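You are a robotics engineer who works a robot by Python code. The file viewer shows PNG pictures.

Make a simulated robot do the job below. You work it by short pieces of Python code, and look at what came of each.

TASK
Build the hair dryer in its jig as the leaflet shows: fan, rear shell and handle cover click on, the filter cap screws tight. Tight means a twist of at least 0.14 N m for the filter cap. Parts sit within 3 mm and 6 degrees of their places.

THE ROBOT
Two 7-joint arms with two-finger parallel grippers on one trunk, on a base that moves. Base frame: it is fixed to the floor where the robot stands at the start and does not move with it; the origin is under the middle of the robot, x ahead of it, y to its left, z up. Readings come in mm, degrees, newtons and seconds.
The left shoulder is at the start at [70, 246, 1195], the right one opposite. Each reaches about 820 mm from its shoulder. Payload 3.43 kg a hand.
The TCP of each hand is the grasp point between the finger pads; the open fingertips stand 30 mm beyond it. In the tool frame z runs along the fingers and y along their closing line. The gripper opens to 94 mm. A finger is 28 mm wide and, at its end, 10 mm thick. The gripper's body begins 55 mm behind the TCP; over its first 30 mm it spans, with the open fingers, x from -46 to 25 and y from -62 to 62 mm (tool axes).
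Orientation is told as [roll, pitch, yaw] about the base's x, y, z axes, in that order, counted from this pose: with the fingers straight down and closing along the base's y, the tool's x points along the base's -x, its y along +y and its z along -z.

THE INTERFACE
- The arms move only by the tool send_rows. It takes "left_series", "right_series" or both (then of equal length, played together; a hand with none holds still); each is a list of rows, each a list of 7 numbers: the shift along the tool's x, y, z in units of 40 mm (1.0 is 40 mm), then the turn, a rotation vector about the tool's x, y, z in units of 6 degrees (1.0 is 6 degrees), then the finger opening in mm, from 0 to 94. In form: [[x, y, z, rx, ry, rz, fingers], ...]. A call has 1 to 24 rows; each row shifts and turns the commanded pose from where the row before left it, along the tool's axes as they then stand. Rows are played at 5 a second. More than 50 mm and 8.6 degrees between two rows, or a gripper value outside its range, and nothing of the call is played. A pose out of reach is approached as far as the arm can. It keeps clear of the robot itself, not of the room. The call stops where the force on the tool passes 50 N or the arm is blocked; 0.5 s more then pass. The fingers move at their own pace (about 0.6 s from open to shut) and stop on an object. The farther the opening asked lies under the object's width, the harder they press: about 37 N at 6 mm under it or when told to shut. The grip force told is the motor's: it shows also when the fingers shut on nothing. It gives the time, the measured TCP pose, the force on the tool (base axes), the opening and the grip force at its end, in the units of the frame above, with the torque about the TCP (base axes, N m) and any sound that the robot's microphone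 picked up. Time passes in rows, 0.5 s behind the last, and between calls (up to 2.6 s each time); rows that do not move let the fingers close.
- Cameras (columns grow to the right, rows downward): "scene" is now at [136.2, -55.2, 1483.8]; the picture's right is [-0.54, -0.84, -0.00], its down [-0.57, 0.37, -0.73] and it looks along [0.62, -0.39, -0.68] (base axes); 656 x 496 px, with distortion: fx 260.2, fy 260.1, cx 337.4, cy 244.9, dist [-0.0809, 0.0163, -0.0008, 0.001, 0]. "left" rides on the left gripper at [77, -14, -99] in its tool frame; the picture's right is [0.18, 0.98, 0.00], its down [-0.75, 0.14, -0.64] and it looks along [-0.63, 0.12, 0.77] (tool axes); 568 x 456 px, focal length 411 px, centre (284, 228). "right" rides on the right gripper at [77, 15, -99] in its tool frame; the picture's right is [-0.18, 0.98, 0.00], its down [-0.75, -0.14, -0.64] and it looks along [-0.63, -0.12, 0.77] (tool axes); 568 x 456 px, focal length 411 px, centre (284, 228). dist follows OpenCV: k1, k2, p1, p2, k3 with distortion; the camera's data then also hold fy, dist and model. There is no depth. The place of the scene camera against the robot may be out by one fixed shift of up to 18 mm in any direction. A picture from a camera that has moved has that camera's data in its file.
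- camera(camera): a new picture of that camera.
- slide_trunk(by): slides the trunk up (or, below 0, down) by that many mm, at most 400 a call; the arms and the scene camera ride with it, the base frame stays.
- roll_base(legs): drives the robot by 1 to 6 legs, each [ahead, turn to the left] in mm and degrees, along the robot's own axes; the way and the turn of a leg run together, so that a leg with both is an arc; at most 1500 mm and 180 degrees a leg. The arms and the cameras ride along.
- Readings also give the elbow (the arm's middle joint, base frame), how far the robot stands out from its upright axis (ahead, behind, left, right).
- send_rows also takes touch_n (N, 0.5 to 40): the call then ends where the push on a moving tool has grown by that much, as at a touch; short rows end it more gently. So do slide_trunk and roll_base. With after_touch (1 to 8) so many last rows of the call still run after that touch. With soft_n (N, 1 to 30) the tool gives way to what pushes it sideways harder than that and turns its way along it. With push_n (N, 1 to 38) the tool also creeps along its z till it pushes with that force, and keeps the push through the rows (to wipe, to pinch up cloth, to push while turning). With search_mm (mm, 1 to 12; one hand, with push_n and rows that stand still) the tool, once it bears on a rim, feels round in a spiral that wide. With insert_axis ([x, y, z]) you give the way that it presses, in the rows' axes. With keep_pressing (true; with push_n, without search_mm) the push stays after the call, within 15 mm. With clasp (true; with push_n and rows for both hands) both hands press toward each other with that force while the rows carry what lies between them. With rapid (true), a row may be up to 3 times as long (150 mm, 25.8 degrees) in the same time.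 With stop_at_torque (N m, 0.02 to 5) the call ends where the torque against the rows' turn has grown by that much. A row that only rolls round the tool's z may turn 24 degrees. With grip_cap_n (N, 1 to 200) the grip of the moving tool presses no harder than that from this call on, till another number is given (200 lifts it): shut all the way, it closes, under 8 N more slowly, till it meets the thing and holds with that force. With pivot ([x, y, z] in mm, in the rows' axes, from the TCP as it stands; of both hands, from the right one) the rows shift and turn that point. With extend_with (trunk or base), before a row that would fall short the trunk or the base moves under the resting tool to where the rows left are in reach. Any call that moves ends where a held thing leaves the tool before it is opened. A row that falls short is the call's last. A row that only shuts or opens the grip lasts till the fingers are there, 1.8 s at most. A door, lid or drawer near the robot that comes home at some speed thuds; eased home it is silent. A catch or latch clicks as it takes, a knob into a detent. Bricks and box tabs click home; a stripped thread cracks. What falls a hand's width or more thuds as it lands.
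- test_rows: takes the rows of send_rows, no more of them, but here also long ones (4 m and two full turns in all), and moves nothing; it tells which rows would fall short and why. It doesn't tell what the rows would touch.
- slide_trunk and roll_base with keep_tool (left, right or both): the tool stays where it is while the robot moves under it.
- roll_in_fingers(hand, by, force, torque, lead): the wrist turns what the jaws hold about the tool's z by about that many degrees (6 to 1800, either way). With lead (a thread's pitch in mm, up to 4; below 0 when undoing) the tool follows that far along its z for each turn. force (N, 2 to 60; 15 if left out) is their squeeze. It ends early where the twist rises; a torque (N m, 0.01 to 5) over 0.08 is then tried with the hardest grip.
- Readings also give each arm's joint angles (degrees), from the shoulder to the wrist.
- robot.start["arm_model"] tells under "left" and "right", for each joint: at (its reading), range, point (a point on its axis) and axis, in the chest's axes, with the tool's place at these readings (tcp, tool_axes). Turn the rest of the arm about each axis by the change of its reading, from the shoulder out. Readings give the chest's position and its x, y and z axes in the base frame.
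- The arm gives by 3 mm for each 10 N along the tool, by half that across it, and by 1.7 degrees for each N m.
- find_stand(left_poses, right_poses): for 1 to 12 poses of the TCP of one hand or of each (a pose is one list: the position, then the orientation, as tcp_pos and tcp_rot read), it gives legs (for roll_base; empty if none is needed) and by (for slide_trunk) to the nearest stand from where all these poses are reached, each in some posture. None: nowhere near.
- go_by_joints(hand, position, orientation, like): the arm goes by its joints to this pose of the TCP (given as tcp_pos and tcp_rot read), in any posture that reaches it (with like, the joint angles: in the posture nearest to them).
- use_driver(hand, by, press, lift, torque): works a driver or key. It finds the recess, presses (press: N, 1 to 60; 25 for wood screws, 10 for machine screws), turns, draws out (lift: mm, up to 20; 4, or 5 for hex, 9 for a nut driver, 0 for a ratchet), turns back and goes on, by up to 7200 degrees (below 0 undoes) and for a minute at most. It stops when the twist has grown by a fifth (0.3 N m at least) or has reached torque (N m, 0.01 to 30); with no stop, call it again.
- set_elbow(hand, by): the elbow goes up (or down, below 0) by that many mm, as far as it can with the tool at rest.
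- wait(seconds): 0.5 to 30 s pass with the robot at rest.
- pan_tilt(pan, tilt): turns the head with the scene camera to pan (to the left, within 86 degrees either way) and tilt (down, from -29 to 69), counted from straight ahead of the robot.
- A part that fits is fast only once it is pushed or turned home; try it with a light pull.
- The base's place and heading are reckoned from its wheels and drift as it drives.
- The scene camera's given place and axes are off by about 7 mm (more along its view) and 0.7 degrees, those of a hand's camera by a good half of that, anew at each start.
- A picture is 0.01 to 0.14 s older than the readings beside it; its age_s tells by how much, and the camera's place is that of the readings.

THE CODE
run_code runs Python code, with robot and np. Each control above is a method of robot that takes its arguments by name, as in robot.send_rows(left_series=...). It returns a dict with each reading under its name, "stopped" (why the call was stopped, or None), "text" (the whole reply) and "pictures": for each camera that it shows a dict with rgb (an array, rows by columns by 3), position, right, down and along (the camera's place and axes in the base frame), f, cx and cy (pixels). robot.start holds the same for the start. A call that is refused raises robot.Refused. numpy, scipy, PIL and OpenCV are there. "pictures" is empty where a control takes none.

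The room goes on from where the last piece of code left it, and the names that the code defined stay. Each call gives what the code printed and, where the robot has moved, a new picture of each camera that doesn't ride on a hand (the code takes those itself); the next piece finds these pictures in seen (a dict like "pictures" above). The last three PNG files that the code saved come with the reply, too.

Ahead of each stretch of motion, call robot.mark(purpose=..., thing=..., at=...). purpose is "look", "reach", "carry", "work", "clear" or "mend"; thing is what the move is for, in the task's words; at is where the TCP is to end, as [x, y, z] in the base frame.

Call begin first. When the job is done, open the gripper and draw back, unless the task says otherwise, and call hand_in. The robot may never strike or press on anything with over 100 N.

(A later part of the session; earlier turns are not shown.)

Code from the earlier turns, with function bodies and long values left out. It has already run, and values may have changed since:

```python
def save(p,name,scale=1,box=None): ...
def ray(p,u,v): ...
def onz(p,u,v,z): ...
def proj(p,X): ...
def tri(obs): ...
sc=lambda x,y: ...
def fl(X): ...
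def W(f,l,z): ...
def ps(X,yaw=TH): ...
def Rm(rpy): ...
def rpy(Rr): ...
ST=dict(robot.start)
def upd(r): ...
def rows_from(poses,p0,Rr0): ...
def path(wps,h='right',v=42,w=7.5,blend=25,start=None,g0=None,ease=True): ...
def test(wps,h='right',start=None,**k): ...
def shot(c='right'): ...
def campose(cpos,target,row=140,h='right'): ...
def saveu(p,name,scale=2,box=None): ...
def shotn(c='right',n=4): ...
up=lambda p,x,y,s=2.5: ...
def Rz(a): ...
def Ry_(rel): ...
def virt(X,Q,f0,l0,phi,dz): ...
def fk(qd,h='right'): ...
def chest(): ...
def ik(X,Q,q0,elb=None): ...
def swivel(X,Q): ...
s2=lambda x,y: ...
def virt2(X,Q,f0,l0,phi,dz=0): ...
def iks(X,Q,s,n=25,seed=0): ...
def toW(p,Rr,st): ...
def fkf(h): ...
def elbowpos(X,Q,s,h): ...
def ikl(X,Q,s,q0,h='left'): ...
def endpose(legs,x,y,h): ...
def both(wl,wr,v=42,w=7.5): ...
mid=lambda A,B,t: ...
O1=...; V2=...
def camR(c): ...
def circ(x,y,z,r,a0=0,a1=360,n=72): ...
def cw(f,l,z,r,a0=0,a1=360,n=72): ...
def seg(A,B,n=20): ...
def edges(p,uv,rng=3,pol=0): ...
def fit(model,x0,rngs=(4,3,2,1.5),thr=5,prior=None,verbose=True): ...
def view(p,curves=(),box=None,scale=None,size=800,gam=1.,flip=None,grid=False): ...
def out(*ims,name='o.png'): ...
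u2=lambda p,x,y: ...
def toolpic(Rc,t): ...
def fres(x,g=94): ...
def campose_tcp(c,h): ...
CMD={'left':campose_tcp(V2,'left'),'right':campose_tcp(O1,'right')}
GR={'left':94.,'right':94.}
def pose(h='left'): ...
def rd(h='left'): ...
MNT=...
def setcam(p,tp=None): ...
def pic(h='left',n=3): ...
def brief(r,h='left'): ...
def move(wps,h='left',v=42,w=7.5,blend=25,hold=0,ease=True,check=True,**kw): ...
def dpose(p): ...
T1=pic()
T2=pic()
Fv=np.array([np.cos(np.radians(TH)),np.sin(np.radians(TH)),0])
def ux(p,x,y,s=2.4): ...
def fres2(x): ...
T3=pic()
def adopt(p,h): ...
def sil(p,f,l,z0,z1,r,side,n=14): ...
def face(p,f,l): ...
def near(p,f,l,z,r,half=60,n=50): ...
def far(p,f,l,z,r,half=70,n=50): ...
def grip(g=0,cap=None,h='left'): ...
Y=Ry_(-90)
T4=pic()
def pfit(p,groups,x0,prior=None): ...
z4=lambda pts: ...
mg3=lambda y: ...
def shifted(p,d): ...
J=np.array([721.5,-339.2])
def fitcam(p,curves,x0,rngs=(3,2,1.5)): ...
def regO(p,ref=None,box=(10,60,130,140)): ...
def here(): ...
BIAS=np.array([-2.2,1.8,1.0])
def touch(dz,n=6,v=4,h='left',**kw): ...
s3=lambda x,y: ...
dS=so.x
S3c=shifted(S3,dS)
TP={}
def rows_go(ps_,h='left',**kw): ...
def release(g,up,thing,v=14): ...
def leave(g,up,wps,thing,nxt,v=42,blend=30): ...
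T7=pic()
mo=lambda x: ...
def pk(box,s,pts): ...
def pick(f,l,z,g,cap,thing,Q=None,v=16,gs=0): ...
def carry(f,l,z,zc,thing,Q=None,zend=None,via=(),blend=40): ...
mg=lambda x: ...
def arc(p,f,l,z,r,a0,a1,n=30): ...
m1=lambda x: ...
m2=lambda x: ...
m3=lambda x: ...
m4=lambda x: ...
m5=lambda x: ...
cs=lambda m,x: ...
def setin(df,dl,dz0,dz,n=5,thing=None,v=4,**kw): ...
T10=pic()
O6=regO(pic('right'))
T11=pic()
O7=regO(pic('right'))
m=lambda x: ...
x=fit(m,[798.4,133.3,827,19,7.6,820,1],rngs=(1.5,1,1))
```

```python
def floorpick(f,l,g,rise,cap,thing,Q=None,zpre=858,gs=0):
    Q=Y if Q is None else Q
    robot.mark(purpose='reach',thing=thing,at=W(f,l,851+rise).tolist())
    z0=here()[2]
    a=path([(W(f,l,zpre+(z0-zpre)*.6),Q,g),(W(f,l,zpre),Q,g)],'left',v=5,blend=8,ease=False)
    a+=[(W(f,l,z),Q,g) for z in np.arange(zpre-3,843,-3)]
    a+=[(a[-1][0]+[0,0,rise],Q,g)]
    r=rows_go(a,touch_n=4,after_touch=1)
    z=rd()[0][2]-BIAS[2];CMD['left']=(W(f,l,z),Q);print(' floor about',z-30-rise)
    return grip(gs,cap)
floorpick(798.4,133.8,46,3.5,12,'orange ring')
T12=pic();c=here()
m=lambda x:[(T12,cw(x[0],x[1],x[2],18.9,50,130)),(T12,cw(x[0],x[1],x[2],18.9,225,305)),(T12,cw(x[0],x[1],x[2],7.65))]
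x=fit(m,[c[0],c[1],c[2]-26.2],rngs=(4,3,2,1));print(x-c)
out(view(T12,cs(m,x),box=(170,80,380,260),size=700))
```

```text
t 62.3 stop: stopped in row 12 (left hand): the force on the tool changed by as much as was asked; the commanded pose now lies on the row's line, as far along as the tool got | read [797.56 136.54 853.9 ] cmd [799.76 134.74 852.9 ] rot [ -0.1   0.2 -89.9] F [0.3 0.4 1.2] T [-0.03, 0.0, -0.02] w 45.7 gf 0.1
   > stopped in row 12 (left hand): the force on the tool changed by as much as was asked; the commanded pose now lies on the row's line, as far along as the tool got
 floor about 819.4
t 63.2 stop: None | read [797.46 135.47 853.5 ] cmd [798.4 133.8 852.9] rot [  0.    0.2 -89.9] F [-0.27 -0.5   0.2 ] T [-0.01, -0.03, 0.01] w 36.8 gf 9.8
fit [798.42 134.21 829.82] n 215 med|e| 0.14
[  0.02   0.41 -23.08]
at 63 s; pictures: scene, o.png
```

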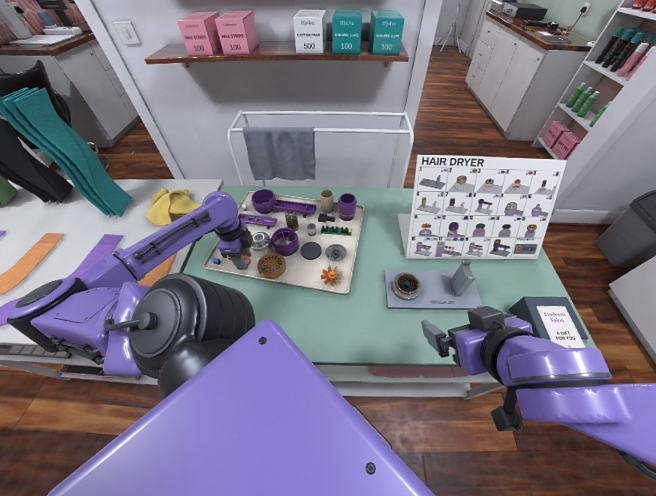

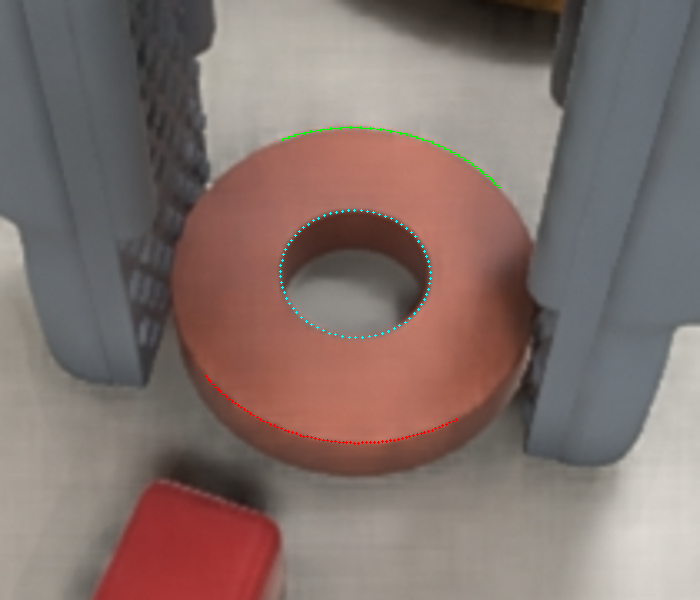

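```python
q,Q=CMD['left']
robot.mark(purpose='mend',thing='orange ring',at=(q+[0,0,3]).tolist())
rows_go([(q,Q,44),(q+[0,0,3],Q,44),(q+[0,0,3],Q,44)])
grip(0,12)
T12=pic();c=here()
x=fit(m,[c[0],c[1]+.4,c[2]-26.1],rngs=(3,2,1));print(x-c);off=x-c
carry(J[0]-.2,J[1]+1.0,893,925,'orange ring')
T13=pic();O8=regO(pic('right'));c=here()
out(view(T13,[cw(*(c+off),18.9),cw(*J,852.3,30)],box=(170,50,380,260),size=640),view(O8,[cw(*(c+off),18.9),cw(*J,852.3,30)],box=(235,0,350,95),size=700))
```

```text
t 64.4 stop: None | read [796.62 135.85 856.3 ] cmd [798.4 133.8 855.9] rot [  0.    0.2 -89.9] F [-0.6 -0.8  0.2] T [-0.01, -0.04, -0.01] w 43.8 gf 0.0
t 65.2 stop: None | read [796.5  135.91 856.1 ] cmd [798.4 133.8 855.9] rot [  0.    0.2 -89.9] F [0.2 1.1 0. ] T [0.0, -0.01, -0.01] w 37.0 gf 10.5
fit [798.42 133.75 830.63] n 216 med|e| 0.12
[  0.02  -0.05 -25.27]
t 68.9 stop: None | read [ 720.66 -335.12  892.8 ] cmd [ 721.3 -338.2  893. ] rot [ -0.1   0.3 -89.9] F [-0.48 -0.14 -0.6 ] T [0.01, -0.01, 0.04] w 36.8 gf 10.1
 reg [-0.09  0.13] 0.995
at 69 s; pictures: scene, o.png
```

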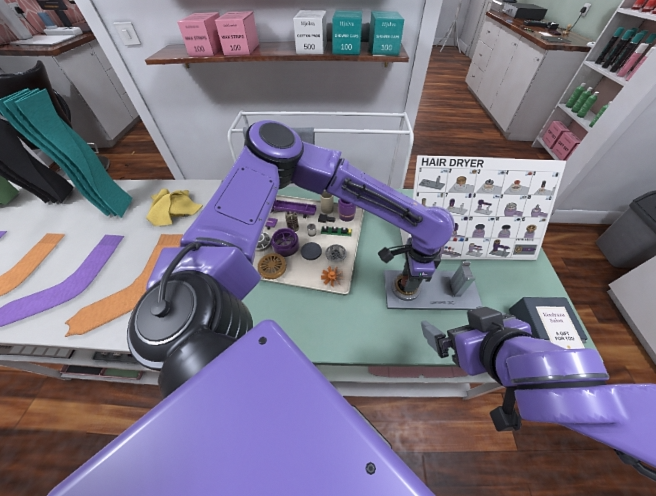

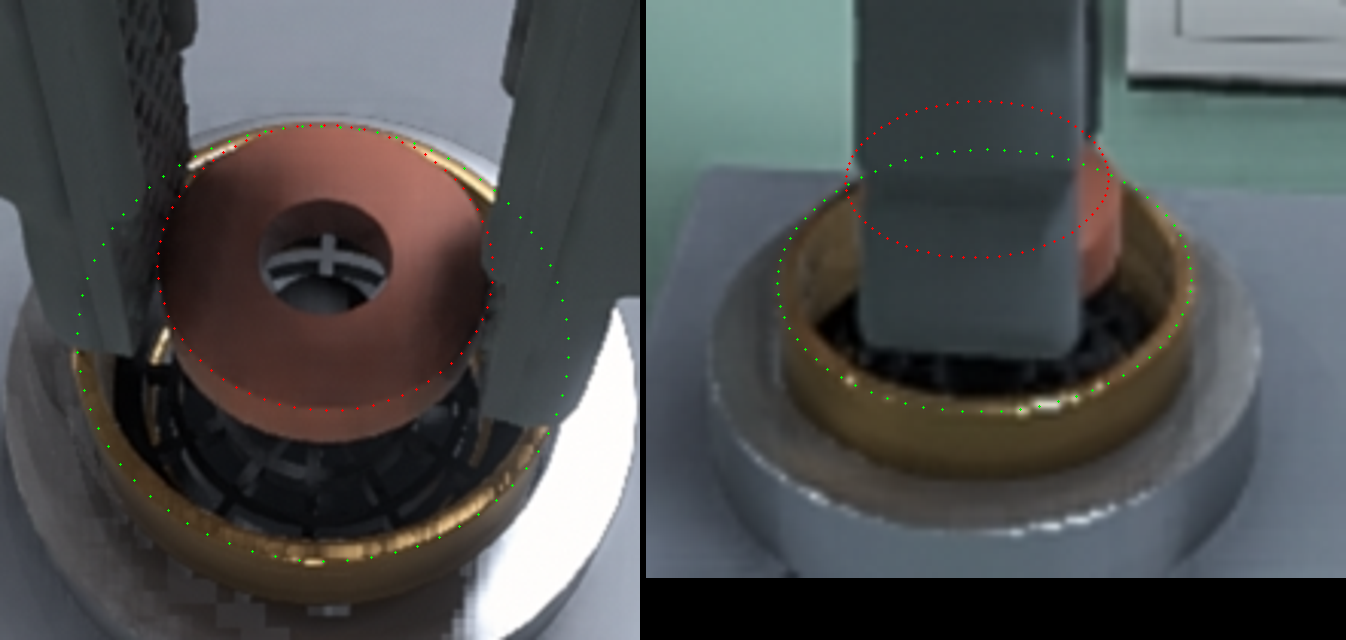

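```python
mp=lambda x:[(O7,cw(J[0],x[0],x[1],6.85))]
xp=fit(mp,[J[1],852],rngs=(2,1.5,1))
m1=lambda x:[(O8,sil(O8,c[0],x[0],x[1]-6.5,x[1]-1,18.9,-1)),(O8,arc(O8,c[0],x[0],x[1]-7.3,18.9,-80,-55,10)),(O8,arc(O8,c[0],x[0],x[1],18.9,-125,-100,10))]
x1=fit(m1,[c[1]-1.6,c[2]-27],rngs=(2,1.5,1))
m4=lambda x:[(T13,arc(T13,x[0],x[1],x[2],40,-75,-30)),(T13,arc(T13,x[0],x[1],x[2],40,30,70)),(T13,arc(T13,x[0],x[1],x[2],40,165,195,15))]
x4=fit(m4,[*J,842],rngs=(3,2,1.5))
m3=lambda x:[(T13,cw(x[0],x[1],x[2],18.9,50,130)),(T13,cw(x[0],x[1],x[2],18.9,225,305)),(T13,cw(x[0],x[1],x[2],7.65))]
x3=fit(m3,c+off,rngs=(2,1))
out(view(O7,cs(mp,xp),size=350),view(O8,cs(m1,x1)+[cw(c[0],x1[0],x1[1],18.9)],size=450),view(T13,cs(m4,x4)+[cw(x4[0],x4[1],x4[2]+10.3,6.85)],size=650,gam=.6))
```

```text
fit [-339.05  850.99] n 70 med|e| 0.16
fit [-340.08  867.46] n 20 med|e| 0.02
fit [ 721.85 -338.45  841.56] n 69 med|e| 0.32
fit [ 721.37 -337.96  868.66] n 169 med|e| 0.25
at 69 s; pictures: o.png
```

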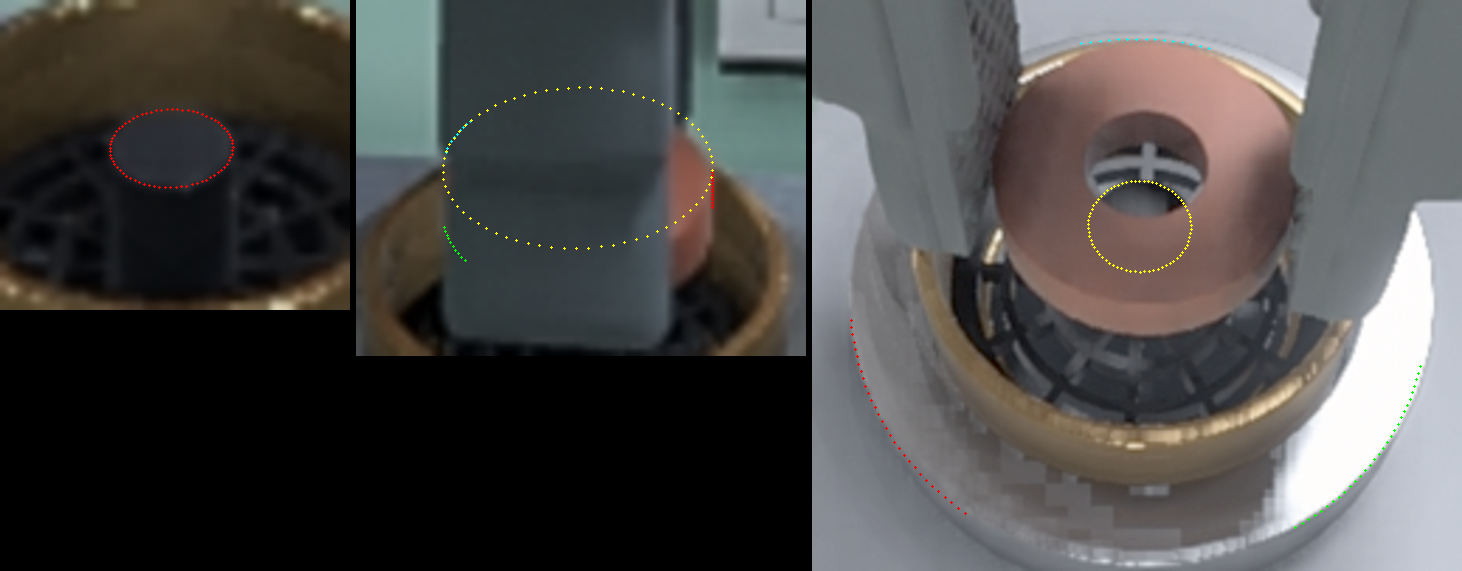

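```python
def arc(p,f,l,z,r,a0,a1,n=30): a=face(p,f,l);return cw(f,l,z,r,a+a0,a+a1,n)
setin(.4,.75,-3,-7.3,n=3,v=2,thing='orange ring')
T14=pic();O9=regO(pic('right'))
out(view(T14,box=(170,50,380,260),size=640,gam=.7),view(O9,box=(235,0,350,95),size=700))
```

```text
t 71.0 stop: stopped in row 7 (left hand): the force on the tool changed by as much as was asked; the commanded pose now lies on the row's line, as far along as the tool got | read [ 719.7  -335.41  886.1 ] cmd [ 721.9  -337.21  885.1 ] rot [  0.    0.2 -89.9] F [-0.24  0.45  0.1 ] T [-0.03, -0.01, 0.0] w 36.8 gf 10.1
   > stopped in row 7 (left hand): the force on the tool changed by as much as was asked; the commanded pose now lies on the row's line, as far along as the tool got
 at [ 721.7  -337.45  885.1 ]
 reg [-0.09  0.26] 0.988
at 71 s; pictures: scene, o.png
```

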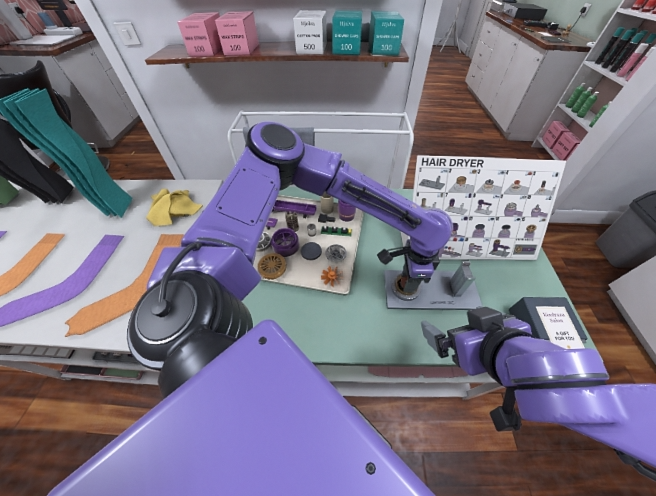

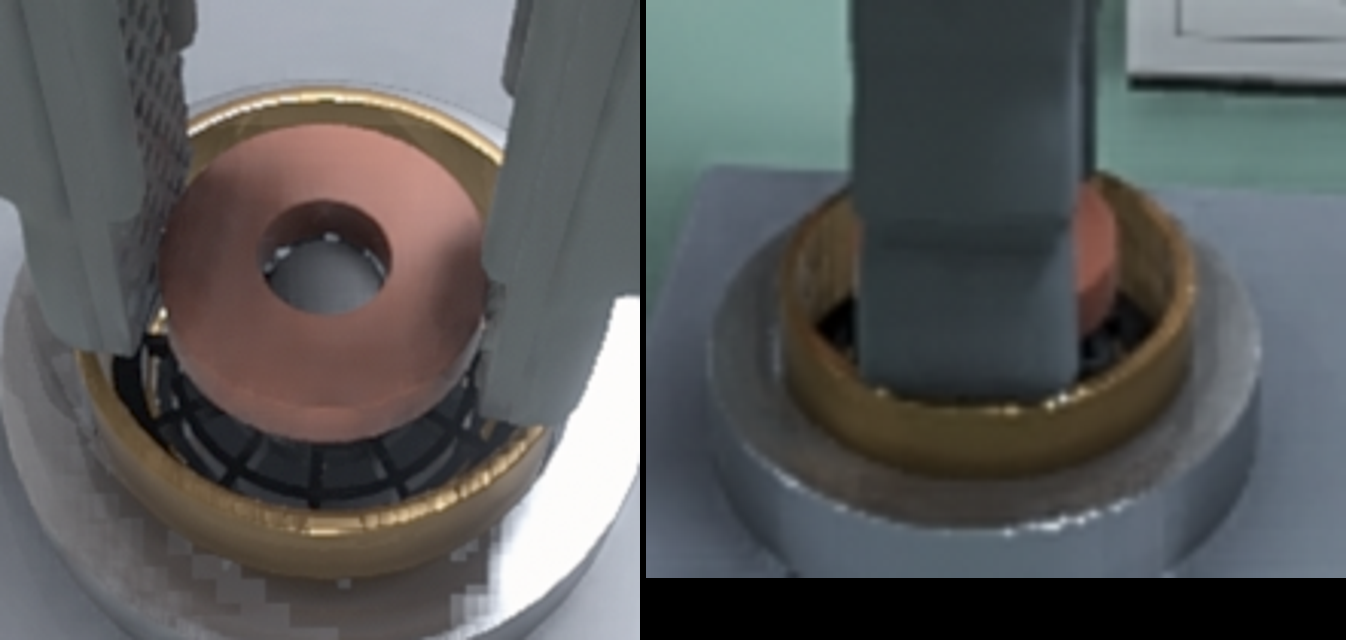

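```python
def onf(p,u,v,f):
    o,d=ray(p,u,v);return fl(o+d*(f-o@Fv)/(d@Fv))
for p,y in((O8,358),(O9,401)):
    print([onf(p,349.5-(970-646)/6.087,94.5-y/6.087,f) for f in(692,694,696)])
c=here()
m3=lambda x:[(T14,cw(x[0],x[1],x[2],19.2,50,130)),(T14,cw(x[0],x[1],x[2],19.2,225,305)),(T14,cw(x[0],x[1],x[2],7.77))]
x3=fit(m3,c+[0,-1,-26.3],rngs=(2,1))
m4=lambda x:[(T14,arc(T14,x[0],x[1],x[2],40,-75,-30)),(T14,arc(T14,x[0],x[1],x[2],40,30,70)),(T14,arc(T14,x[0],x[1],x[2],40,165,195,15))]
x4=fit(m4,[*J,842],rngs=(3,2,1.5))
out(view(T14,[cw(x3[0],x3[1],x3[2]-7.4,7.77),cw(x4[0],x4[1],x4[2]+9.3,6.85)],box=(245,140,305,195),scale=12,gam=.5),view(O9,box=(265,15,330,65),scale=12,gam=.6))
```

```text
[array([ 692.  , -340.26,  860.13]), array([ 694.  , -340.03,  858.61]), array([ 696.  , -339.81,  857.09])]
[array([ 692.  , -340.21,  853.48]), array([ 694.  , -339.98,  851.91]), array([ 696.  , -339.75,  850.35])]
fit [ 721.95 -339.    857.59] n 160 med|e| 0.14
fit [ 721.65 -338.1   842.98] n 55 med|e| 0.21
at 71 s; pictures: o.png
```

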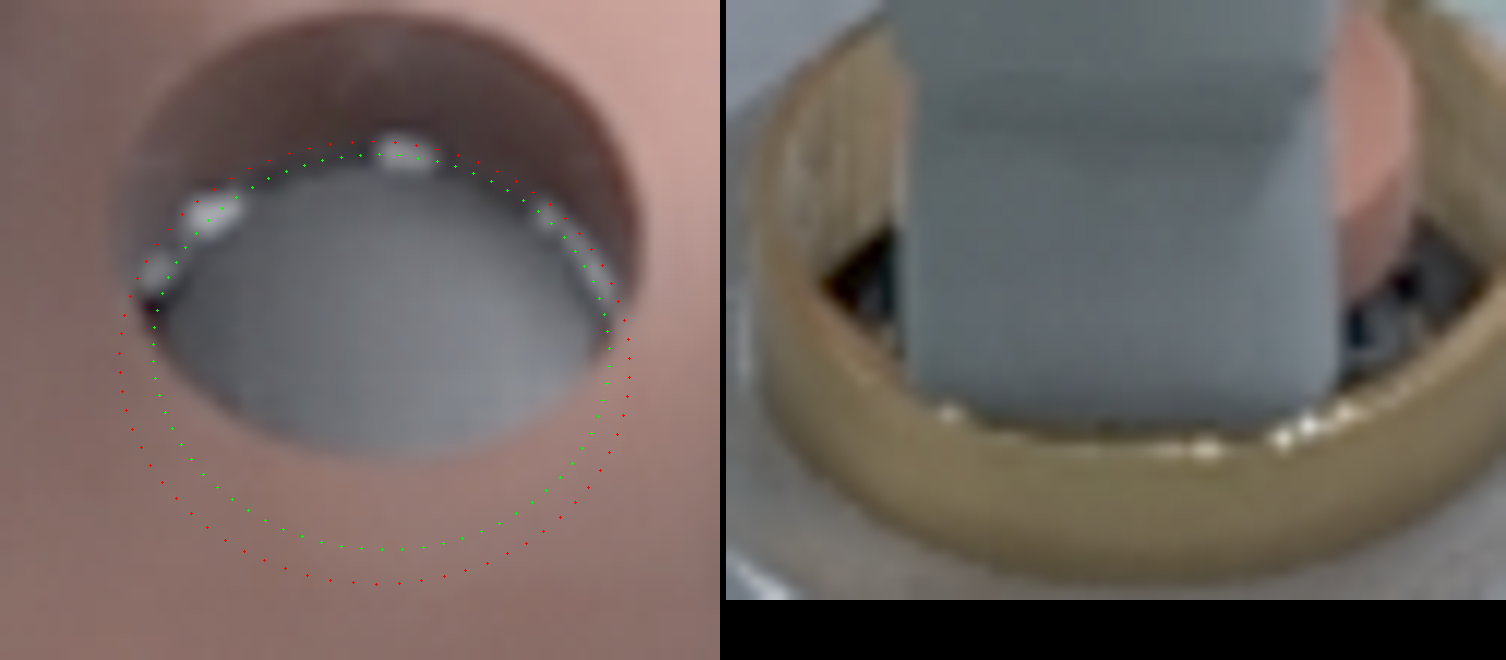

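```python
release(42,50,'orange ring')
T15=pic();out(view(T15,box=(170,50,380,260),size=640,gam=.7))
```

```text
t 71.5 stop: None | read [ 719.67 -335.31  886.1 ] cmd [ 721.7  -337.45  885.1 ] rot [  0.    0.2 -89.9] F [ 0.18 -0.26  0.9 ] T [0.0, -0.02, -0.02] w 41.8 gf 0.1
at 72 s; pictures: scene, o.png
```

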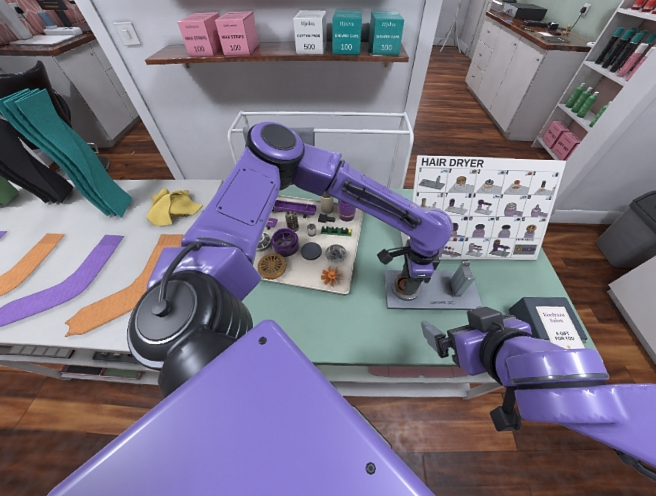

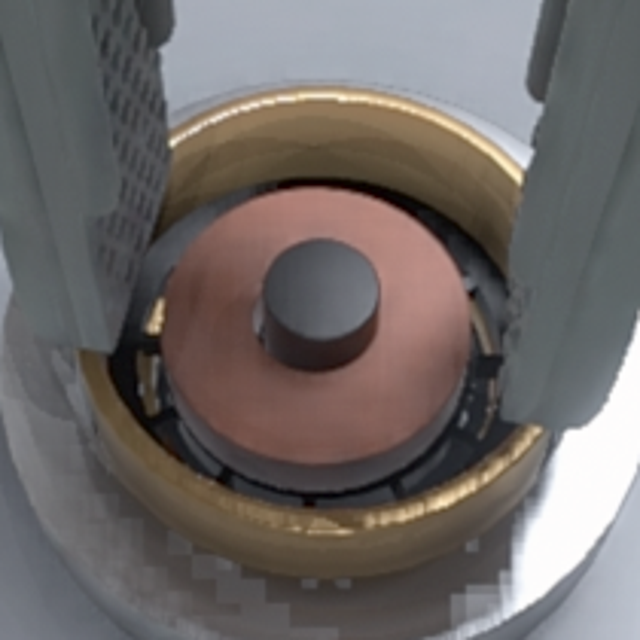

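```python
new=np.array([78.5,-10.8,-98.5]);dW=Y@(MNT['left'][0]-new);print(fl(dW))
MNT['left'][0]=new;CMD['left']=(CMD['left'][0]+dW,CMD['left'][1]);BIAS=BIAS-fl(dW);print(BIAS,here())
for p in(V2,T1,T2,T3,T4,T7,T11): p['cmd']=p['tool']=(p['cmd'][0]+dW,p['cmd'][1]);setcam(p)
ZF=820.
c=here()
mp=lambda x:[(T15,cw(x[0],x[1],x[2],6.85)),(T15,far(T15,x[0]+x[3],x[1]+x[4],x[2]+1,30,40))]
T15['cmd']=T15['tool']=CMD['left'];setcam(T15)
x=fit(mp,[721.6,-338.5,851.5,0,0],rngs=(3,2,1),prior=lambda x:x[3:]*3)
X,e=tri([ux(T2,605,444),(S3c,*s3(645,262))]);print(fl(X),e)
z2=lambda pts:[(567.5-x/2.4,455.5-y/2.4) for x,y in pts]
for zt in(880,885,890):
    tips=np.array([fl(onz(T2,u,v,zt)) for u,v in z2([(552,447),(574,411),(627,410),(658,440),(640,477),(583,483)])]);ce=tips.mean(0);d=tips-ce
    print(zt,ce,np.hypot(d[:,0],d[:,1]),np.degrees(np.arctan2(d[:,1],d[:,0])))
x=pfit(T2,[(lambda x:cw(x[0],x[1],ZF,x[2],n=720),z2([(564,555),(585,580),(612,587),(640,579),(659,550)]))],[948,5,20])
out(view(T2,box=(280,200,350,295),scale=8,gam=.7,grid=True),view(O1,box=(470,120,568,210),scale=8,gam=.7,grid=True))
```

```text
[ 0.3 -2.2 -3.3]
[-2.5  4.   4.3] [ 722.   -339.65  881.8 ]
fit [ 722.05 -338.5   851.4    -0.86    0.53] n 116 med|e| 0.16
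[941.86   5.16 885.78] [3.9, 3.9]
880 [940.01   3.19 880.  ] [18.95 21.17 19.01 18.64 20.55 20.24] [  16.88  -41.96  -99.29 -161.71  140.04   82.5 ]
885 [938.39   8.1  885.  ] [18.56 20.74 18.62 18.26 20.13 19.83] [  16.88  -41.96  -99.29 -161.71  140.04   82.5 ]
890 [936.78  13.   890.  ] [18.17 20.3  18.24 17.88 19.71 19.42] [  16.88  -41.96  -99.29 -161.71  140.04   82.5 ]
pfit [941.37   2.02  19.1 ] [-0.2  0.4 -0.2 -0.2  0.1]
at 72 s; pictures: o.png
```

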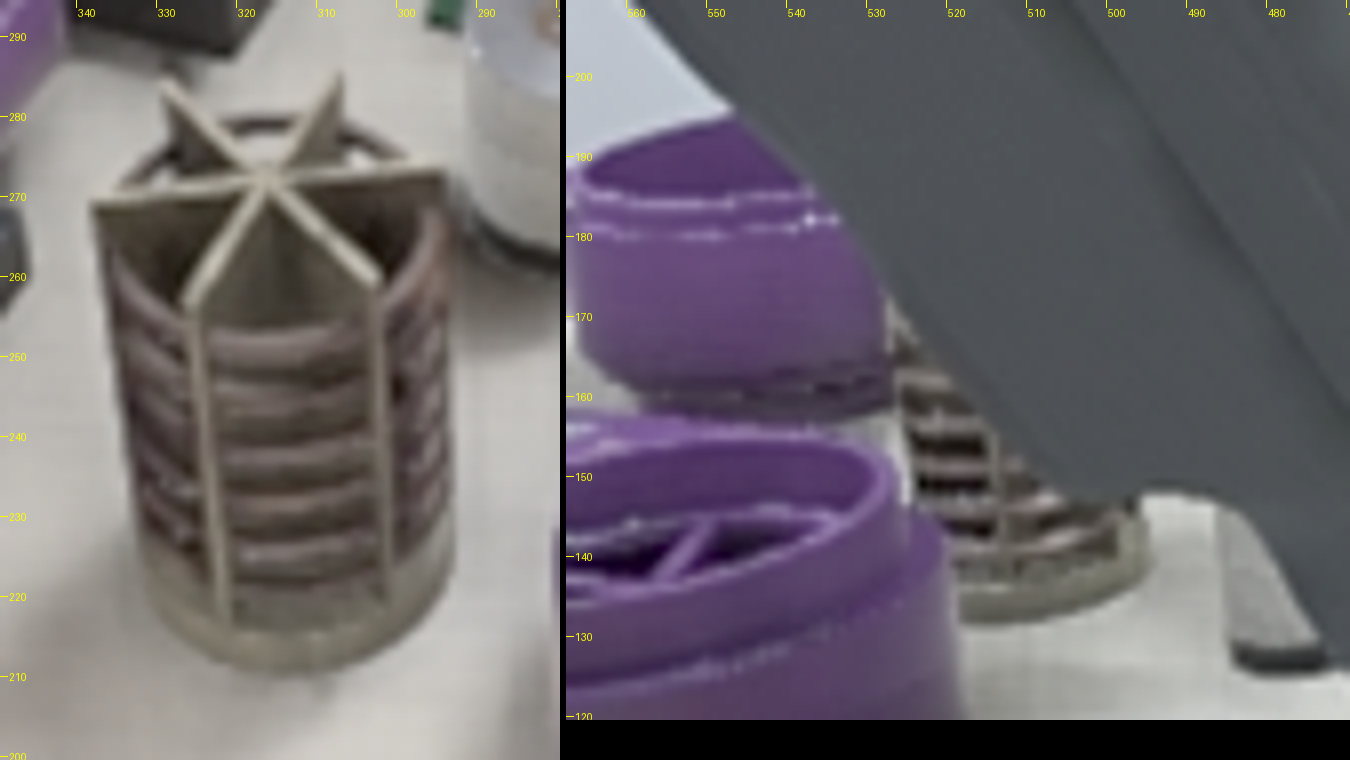

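```python
def ang(p,a,b,z): d=fl(onz(p,*a,z))-fl(onz(p,*b,z));return np.degrees(np.arctan2(d[1],d[0]))
B=(180,20,380,220)
for a,b in([(383,205),(362,555)],[(192,360),(558,384)],[(300,220),(460,533)]): print('grille spoke',ang(T7,*pk(B,3.5,[a,b]),823))
print('cover',ang(T2,*z2([(583,670),(372,1062)]),833),ang(T2,*z2([(497,637),(265,1012)]),833))
print('stator',ang(T2,*z2([(762,702),(697,878)]),838),ang(T2,*z2([(634,753),(830,822)]),838))
print('rear',ang(T2,*z2([(725,563),(888,545)]),855))
Y2=Ry_(-101)
q=CMD['left'][0]
robot.mark(purpose='reach',thing='heater',at=W(941,2,935).tolist())
move([(q+[0,0,25],Y,42),(q+[0,0,85],Y,44),(W(941,2,975),Y2,50),(W(941,2,938),Y2,50)],blend=35)
T16=pic();O10=regO(pic('right'))
out(view(T16,box=(170,30,380,240),size=700,gam=.7,grid=True),view(O10,box=(235,0,350,95),size=500))
```

```text
grille spoke -83.54444985785092
grille spoke 6.691217555901361
grille spoke -54.39937054180761
cover -99.28645932632884 -99.24279175418839
stator -98.31522402632352 -8.927507993199201
rear 20.20772559150823
t 75.1 stop: None | read [940.18   7.53 941.8 ] cmd [941.   2. 938.] rot [   0.     0.4 -100.9] F [-0.42 -0.33  0.5 ] T [-0.01, 0.01, 0.01] w 49.5 gf 0.1
 reg [-0.15 -0.04] 0.993
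at 75 s; pictures: scene, o.png
```

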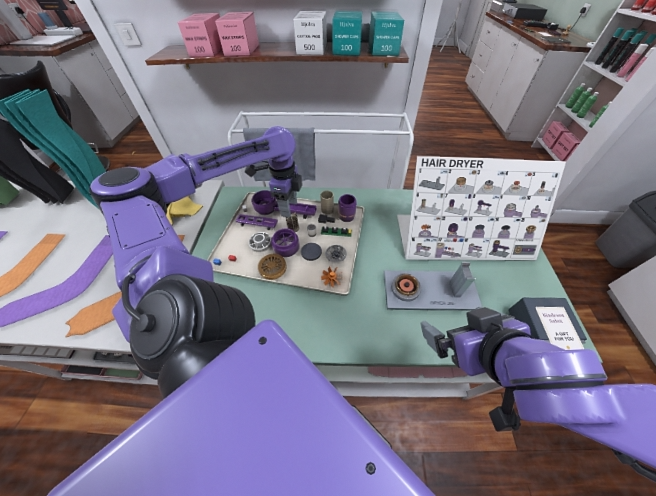

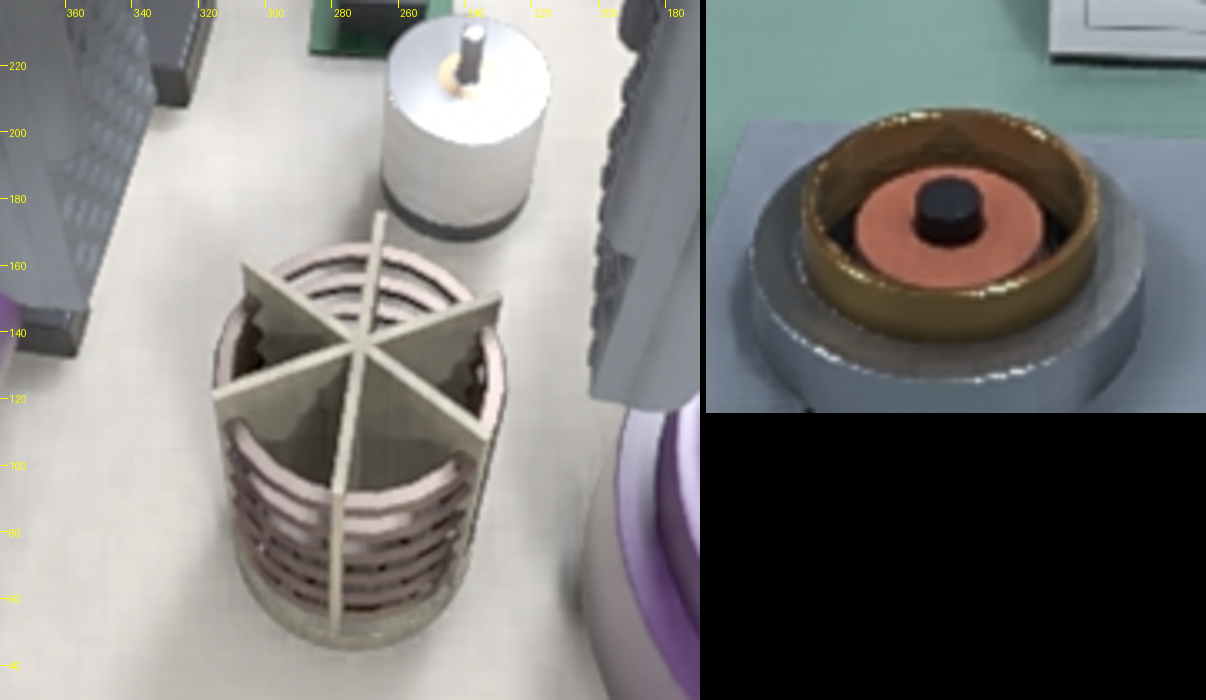

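```python
B=(170,30,380,240);s=700/210
ce=pk(B,s,[(360,343)])[0]
X,e=tri([(T16,*ce),(T2,316.2,271.6)]);print(fl(X),e)
x=pfit(T16,[(lambda x:cw(x[0],x[1],ZF,x[2],n=720),pk(B,s,[(237,560),(270,620),(350,649),(430,617),(466,562)]))],[941,2,19.5])
for zt in(878,880,882): print(fl(onz(T16,*ce,zt)),np.linalg.norm(onz(T16,*pk(B,s,[(214,396)])[0],zt)-onz(T16,*pk(B,s,[(501,296)])[0],zt))/2)
```

```text
[940.56   1.14 879.95] [1.0, 1.0]
pfit [940.02   1.16  18.78] [ 0.4 -0.6  0.1  0.5 -0.4]
[939.7   -0.65 878.  ] 19.637363123876796
[939.77   0.38 880.  ] 19.389573052913033
[939.84   1.42 882.  ] 19.141782981949273
at 75 s; pictures: none, as the robot has not moved
```

```python
Y2=Ry_(-99.3)
pick(939.9,.8,890,47,15,'heater',Q=Y2)
T17=pic()
J=np.array([721.7,-339.0])
carry(J[0],J[1],930,962,'heater')
T18=pic();O11=regO(pic('right'));c=here()
cv=[cw(c[0],c[1],c[2]-70,19.2),cw(*J,852.3,30)]
out(view(T18,cv,box=(180,50,370,270),size=700,gam=.7),view(O11,cv,box=(235,0,350,140),size=700))
```

```text
t 76.6 stop: None | read [938.28   5.83 893.7 ] cmd [939.9   0.8 890. ] rot [  0.    0.4 -99.4] F [ 0.09 -0.29  0.6 ] T [0.0, 0.02, 0.02] w 46.7 gf 0.2
t 77.5 stop: None | read [938.04   5.96 893.4 ] cmd [939.9   0.8 890. ] rot [  0.    0.3 -99.4] F [-0.53 -0.68  0.7 ] T [-0.02, 0.02, -0.02] w 37.2 gf 13.9
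t 80.9 stop: None | read [ 718.79 -335.15  933.9 ] cmd [ 721.7 -339.   930. ] rot [  0.1   0.2 -90. ] F [ 0.62 -0.34 -1.  ] T [0.05, -0.04, -0.01] w 37.2 gf 13.5
 reg [-0.12 -0.01] 0.998
at 81 s; pictures: scene, o.png
```

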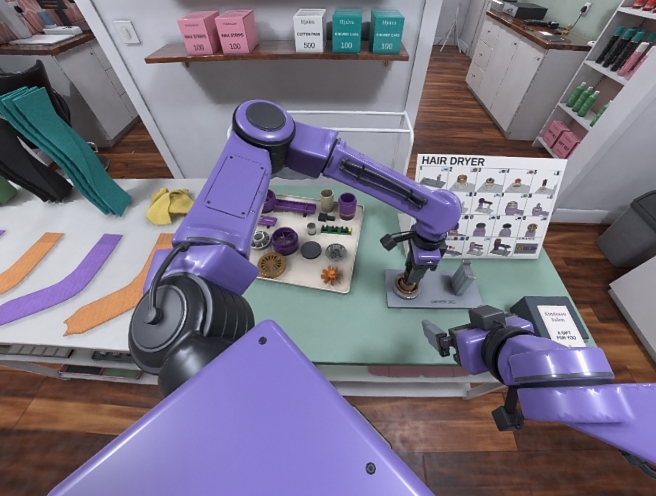

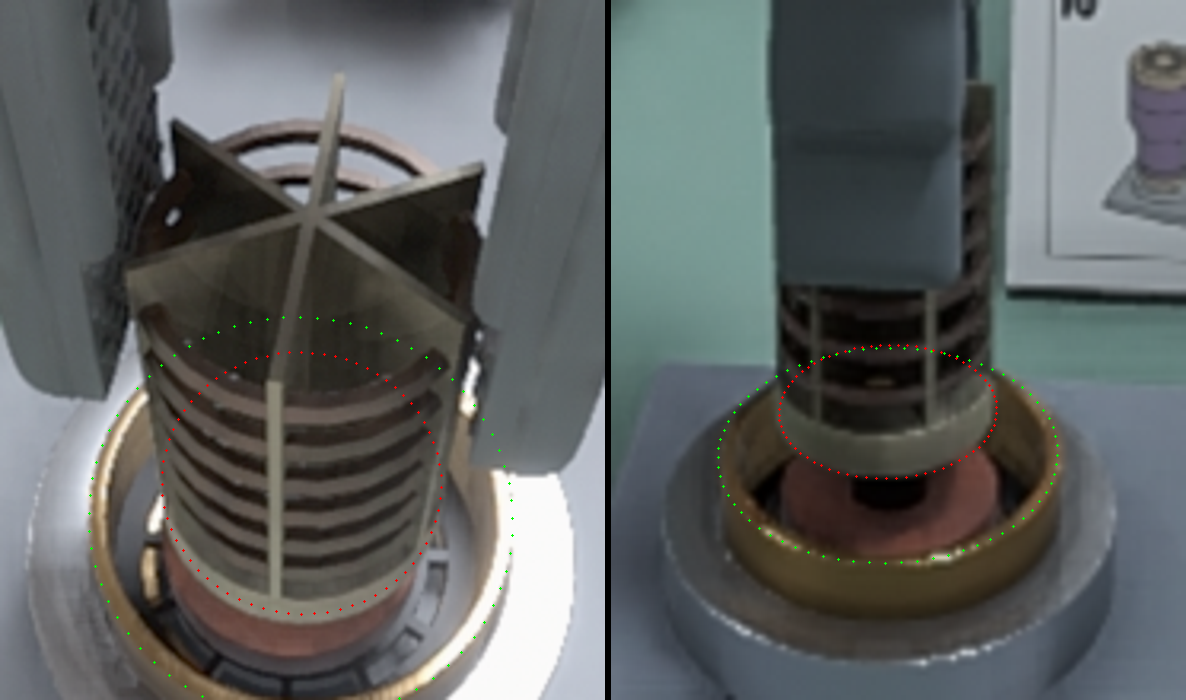

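```python
xp=fit(lambda x:[(O10,cw(J[0],x[0],x[1],6.85))],[J[1],851],rngs=(2,1.5,1))
m1=lambda x:[(O11,arc(O11,c[0],x[0],x[1],x[2],-88,88,40)),(O11,sil(O11,c[0],x[0],x[1]+1,x[1]+5,x[2],1,6)),(O11,sil(O11,c[0],x[0],x[1]+1,x[1]+5,x[2],-1,6))]
x1=fit(m1,[c[1]+.4,c[2]-70,19],rngs=(2,1.5,1))
m3=lambda x:[(T18,arc(T18,x[0],x[1],c[2]-70,x1[2],-60,60))]
x3=fit(m3,c[:2],rngs=(2,1.5,1))
m4=lambda x:[(T18,arc(T18,x[0],x[1],x[2],30,-110,-30)),(T18,arc(T18,x[0],x[1],x[2],30,40,100))]
x4=fit(m4,[*J,852.3],rngs=(2,1.5),prior=lambda x:[x[2]-852.3])
df=x4[0]+.4-x3[0];dl=xp[0]-x1[0];print(df,dl)
if abs(df)<2 and abs(dl)<2:
    setin(df,dl,-3,-20,n=5,thing='heater')
    T19=pic();O12=regO(pic('right'))
    out(view(T19,box=(180,50,370,270),size=600,gam=.7),view(O12,box=(235,0,350,140),size=600))
```

```text
fit [-339.27  851.21] n 65 med|e| 0.09
fit [-338.21  860.46   19.29] n 51 med|e| 0.15
fit [ 721.59 -337.99] n 28 med|e| 0.09
fit [ 721.79 -339.05  851.83] n 43 med|e| 0.17
0.6023855073866571 -1.062196815695927
t 83.1 stop: stopped in row 8 (left hand): the force on the tool changed by as much as was asked; the commanded pose now lies on the row's line, as far along as the tool got | read [ 720.23 -336.5   917.9 ] cmd [ 722.73 -340.5   913.6 ] rot [  0.    0.2 -90. ] F [-0.86 -0.98 -0.3 ] T [-0.04, 0.02, -0.01] w 37.2 gf 13.5
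   > stopped in row 8 (left hand): the force on the tool changed by as much as was asked; the commanded pose now lies on the row's line, as far along as the tool got
 at [ 722.3  -340.06  913.6 ]
 reg [-0.09  0.24] 0.991
at 83 s; pictures: scene, o.png
```

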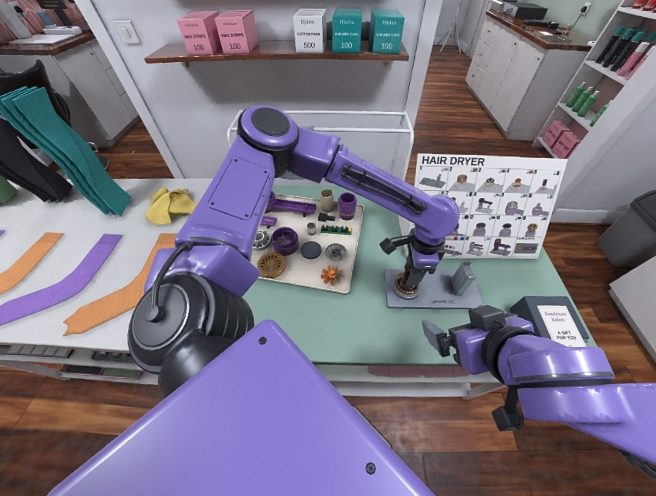

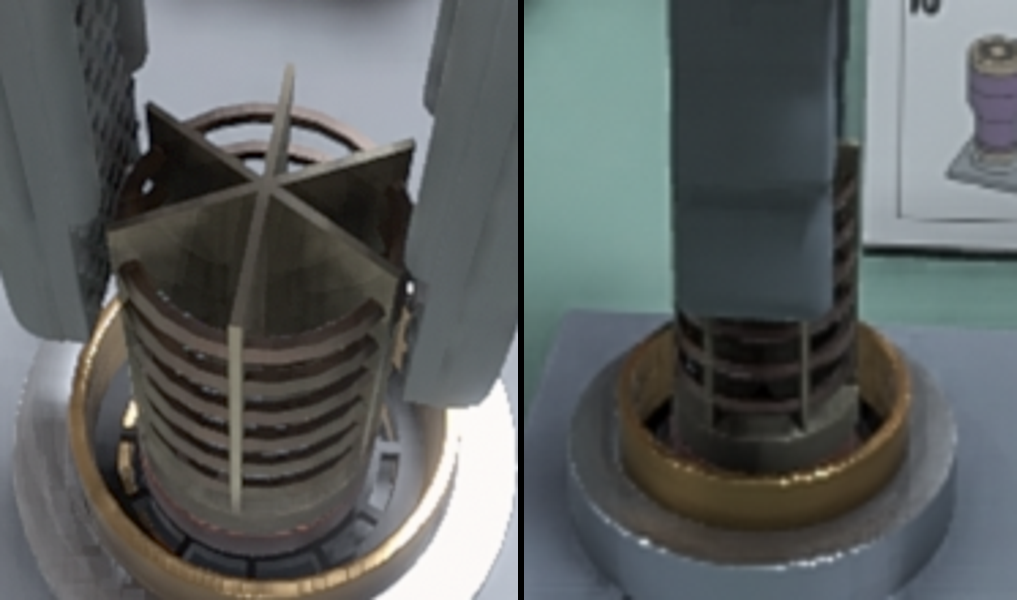

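```python
S5c=shifted(seen['scene'],dS)
print('mica',*[(fl(a) if i==0 else a) for i,a in enumerate(tri([u2(O1,305,512),(S3c,*s3(936,102))]))])
x=pfit(T1,[(lambda x:cw(x[0],x[1],ZF,x[2],n=720),z2([(60,852),(100,866),(140,852),(168,822),(176,795)])),(lambda x:cw(x[0],x[1],x[3],x[2],n=720),z2([(5,668),(45,658),(82,675),(92,705),(65,755),(15,778)]))],[1025,-107,22,897]);xm=x
x=pfit(T1,[(lambda x:cw(x[0],x[1],ZF,x[2],n=720),z2([(215,715),(255,727),(295,718)])),(lambda x:cw(x[0],x[1],x[3],x[2],n=720),z2([(158,522),(130,553),(125,580),(150,607),(200,608)]))],[1000,-175,27,897]);xb=x
out(view(T1,[cw(xm[0],xm[1],ZF,xm[2]),cw(xm[0],xm[1],xm[3],xm[2]),cw(xb[0],xb[1],ZF,xb[2]),cw(xb[0],xb[1],xb[3],xb[2])],box=(420,80,568,260),size=700),view(O1,[cw(xm[0],xm[1],ZF,xm[2]),cw(xm[0],xm[1],xm[3],xm[2]),cw(xb[0],xb[1],ZF,xb[2]),cw(xb[0],xb[1],xb[3],xb[2])],box=(345,130,440,215),size=800,grid=True))
```

```text
mica [1033.43 -107.4   895.98] [0.3, 0.3]
pfit [1032.96 -106.35   22.16  889.03] [ 0.9  0.5 -0.2 -0.1  0.1 -1.  -1.   1.4  0.4 -1.7 -0.4]
pfit [1003.69 -173.86   24.86  899.43] [-0.8  0.6 -0.4 -0.1  0.3  0.2  0.1  0.2]
at 83 s; pictures: o.png
```

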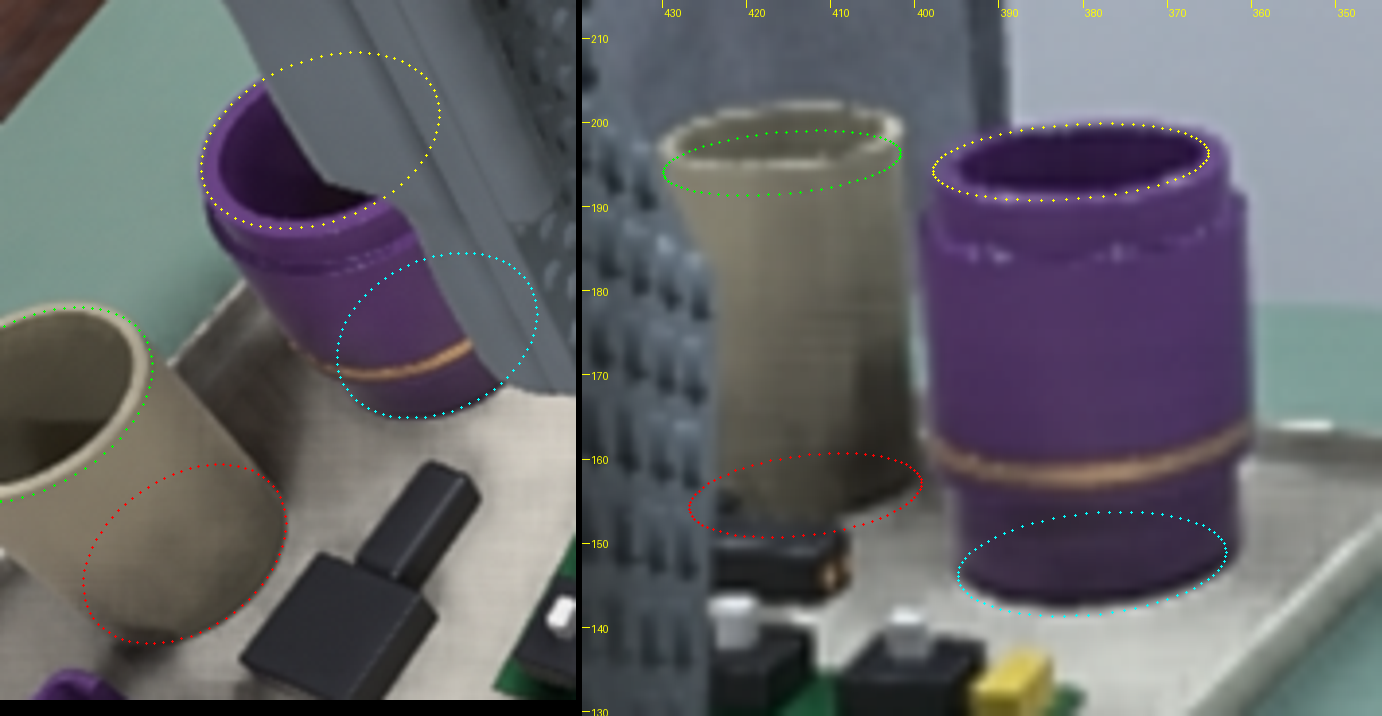

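```python
leave(46,55,[(W(1033,-107,975),Y2,56),(W(1033,-107,950),Y2,56)],'heater','mica tube')
T20=pic();O13=regO(pic('right'))
m=lambda x:[(T20,far(T20,x[0],x[1],x[2],x[3],100)),(T20,near(T20,x[0],x[1],ZF,x[3],60)),(T20,sil(T20,x[0],x[1],ZF+5,x[2]-8,x[3],1)),(T20,sil(T20,x[0],x[1],ZF+5,x[2]-8,x[3],-1))]
x=fit(m,[1033,-107,892,22.4],rngs=(5,4,3,2,1));xm=x
out(view(T20,cs(m,x),box=(170,10,380,240),size=700,gam=.8,grid=True),view(O13,box=(235,0,350,140),size=600))
```

```text
t 83.9 stop: None | read [ 720.35 -336.57  917.7 ] cmd [ 722.3  -340.06  913.6 ] rot [  0.1   0.2 -90. ] F [ 0.02  0.63 -0.7 ] T [0.02, 0.01, -0.01] w 46.9 gf 0.0
t 87.0 stop: None | read [1030.71 -102.69  955.3 ] cmd [1033. -107.  950.] rot [ -0.2   0.  -99.3] F [-0.29  0.64  0.  ] T [-0.03, 0.0, -0.01] w 55.9 gf 0.1
 reg [-0.04 -0.01] 0.995
fit [1032.02 -103.88  896.13   20.36] n 65 med|e| 0.19
at 87 s; pictures: scene, o.png
```

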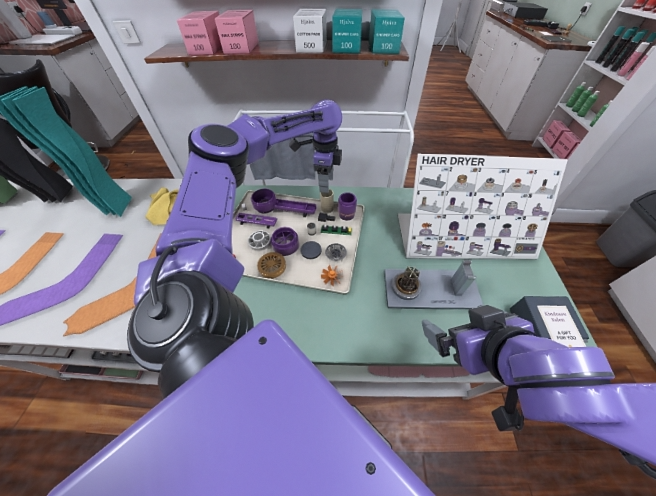

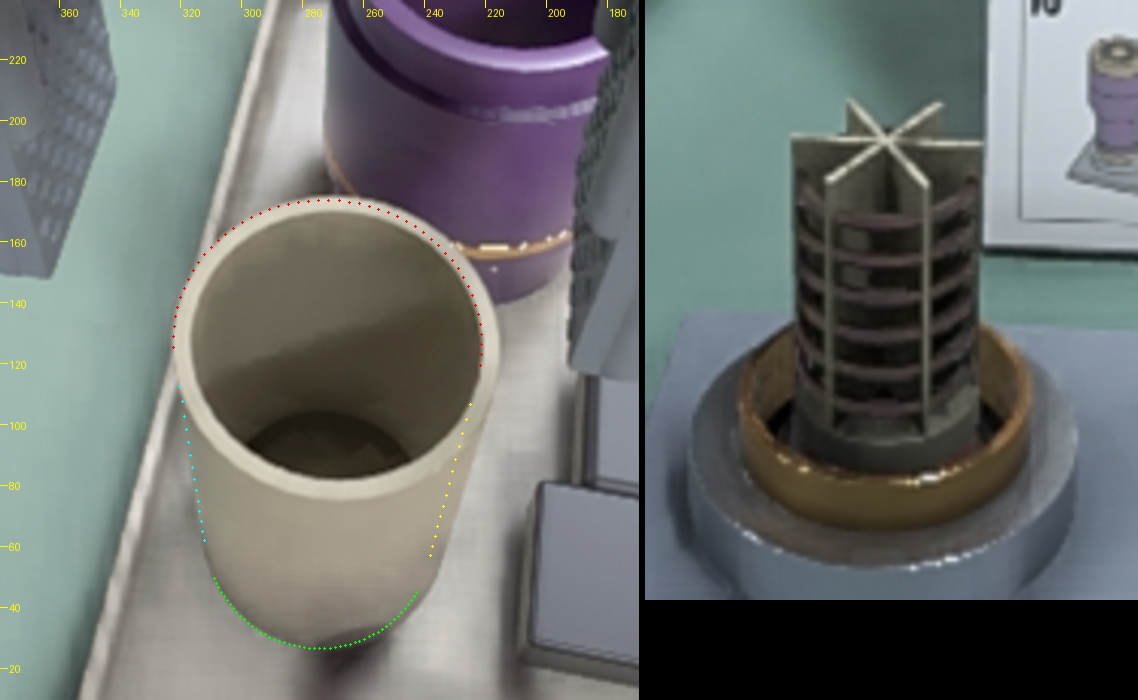

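```python
B=(170,10,380,240);s=700/230
x=pfit(T20,[(lambda x:cw(x[0],x[1],x[2],x[3],n=720),pk(B,s,[(335,195),(174,340),(501,350),(340,498),(440,235),(225,235)])),(lambda x:cw(x[0],x[1],x[2],x[4],n=720),pk(B,s,[(335,212),(191,340),(483,345),(338,480)])),(lambda x:cw(x[0],x[1],ZF,x[3],n=720),pk(B,s,[(325,648),(240,615),(420,605)]))],[1031,-106,893,22.4,20])
m=lambda x:[(T20,cw(x[0],x[1],x[2],x[4])),(T20,cw(x[0],x[1],x[2],x[3],180,300,24)),(T20,near(T20,x[0],x[1],ZF,x[3],50))]
xm=fit(m,x,rngs=(1.5,1))
out(view(T20,cs(m,xm),size=450))
```

```text
pfit [1030.74 -105.71  891.35   22.2    19.81] [-0.6  0.2 -0.3  0.3  0.5 -0.1  0.4  0.  -0.3 -0.1  0.3 -0.6  0.2]
fit [1030.75 -105.45  891.74   22.17   19.76] n 137 med|e| 0.12
at 87 s; pictures: o.png
```

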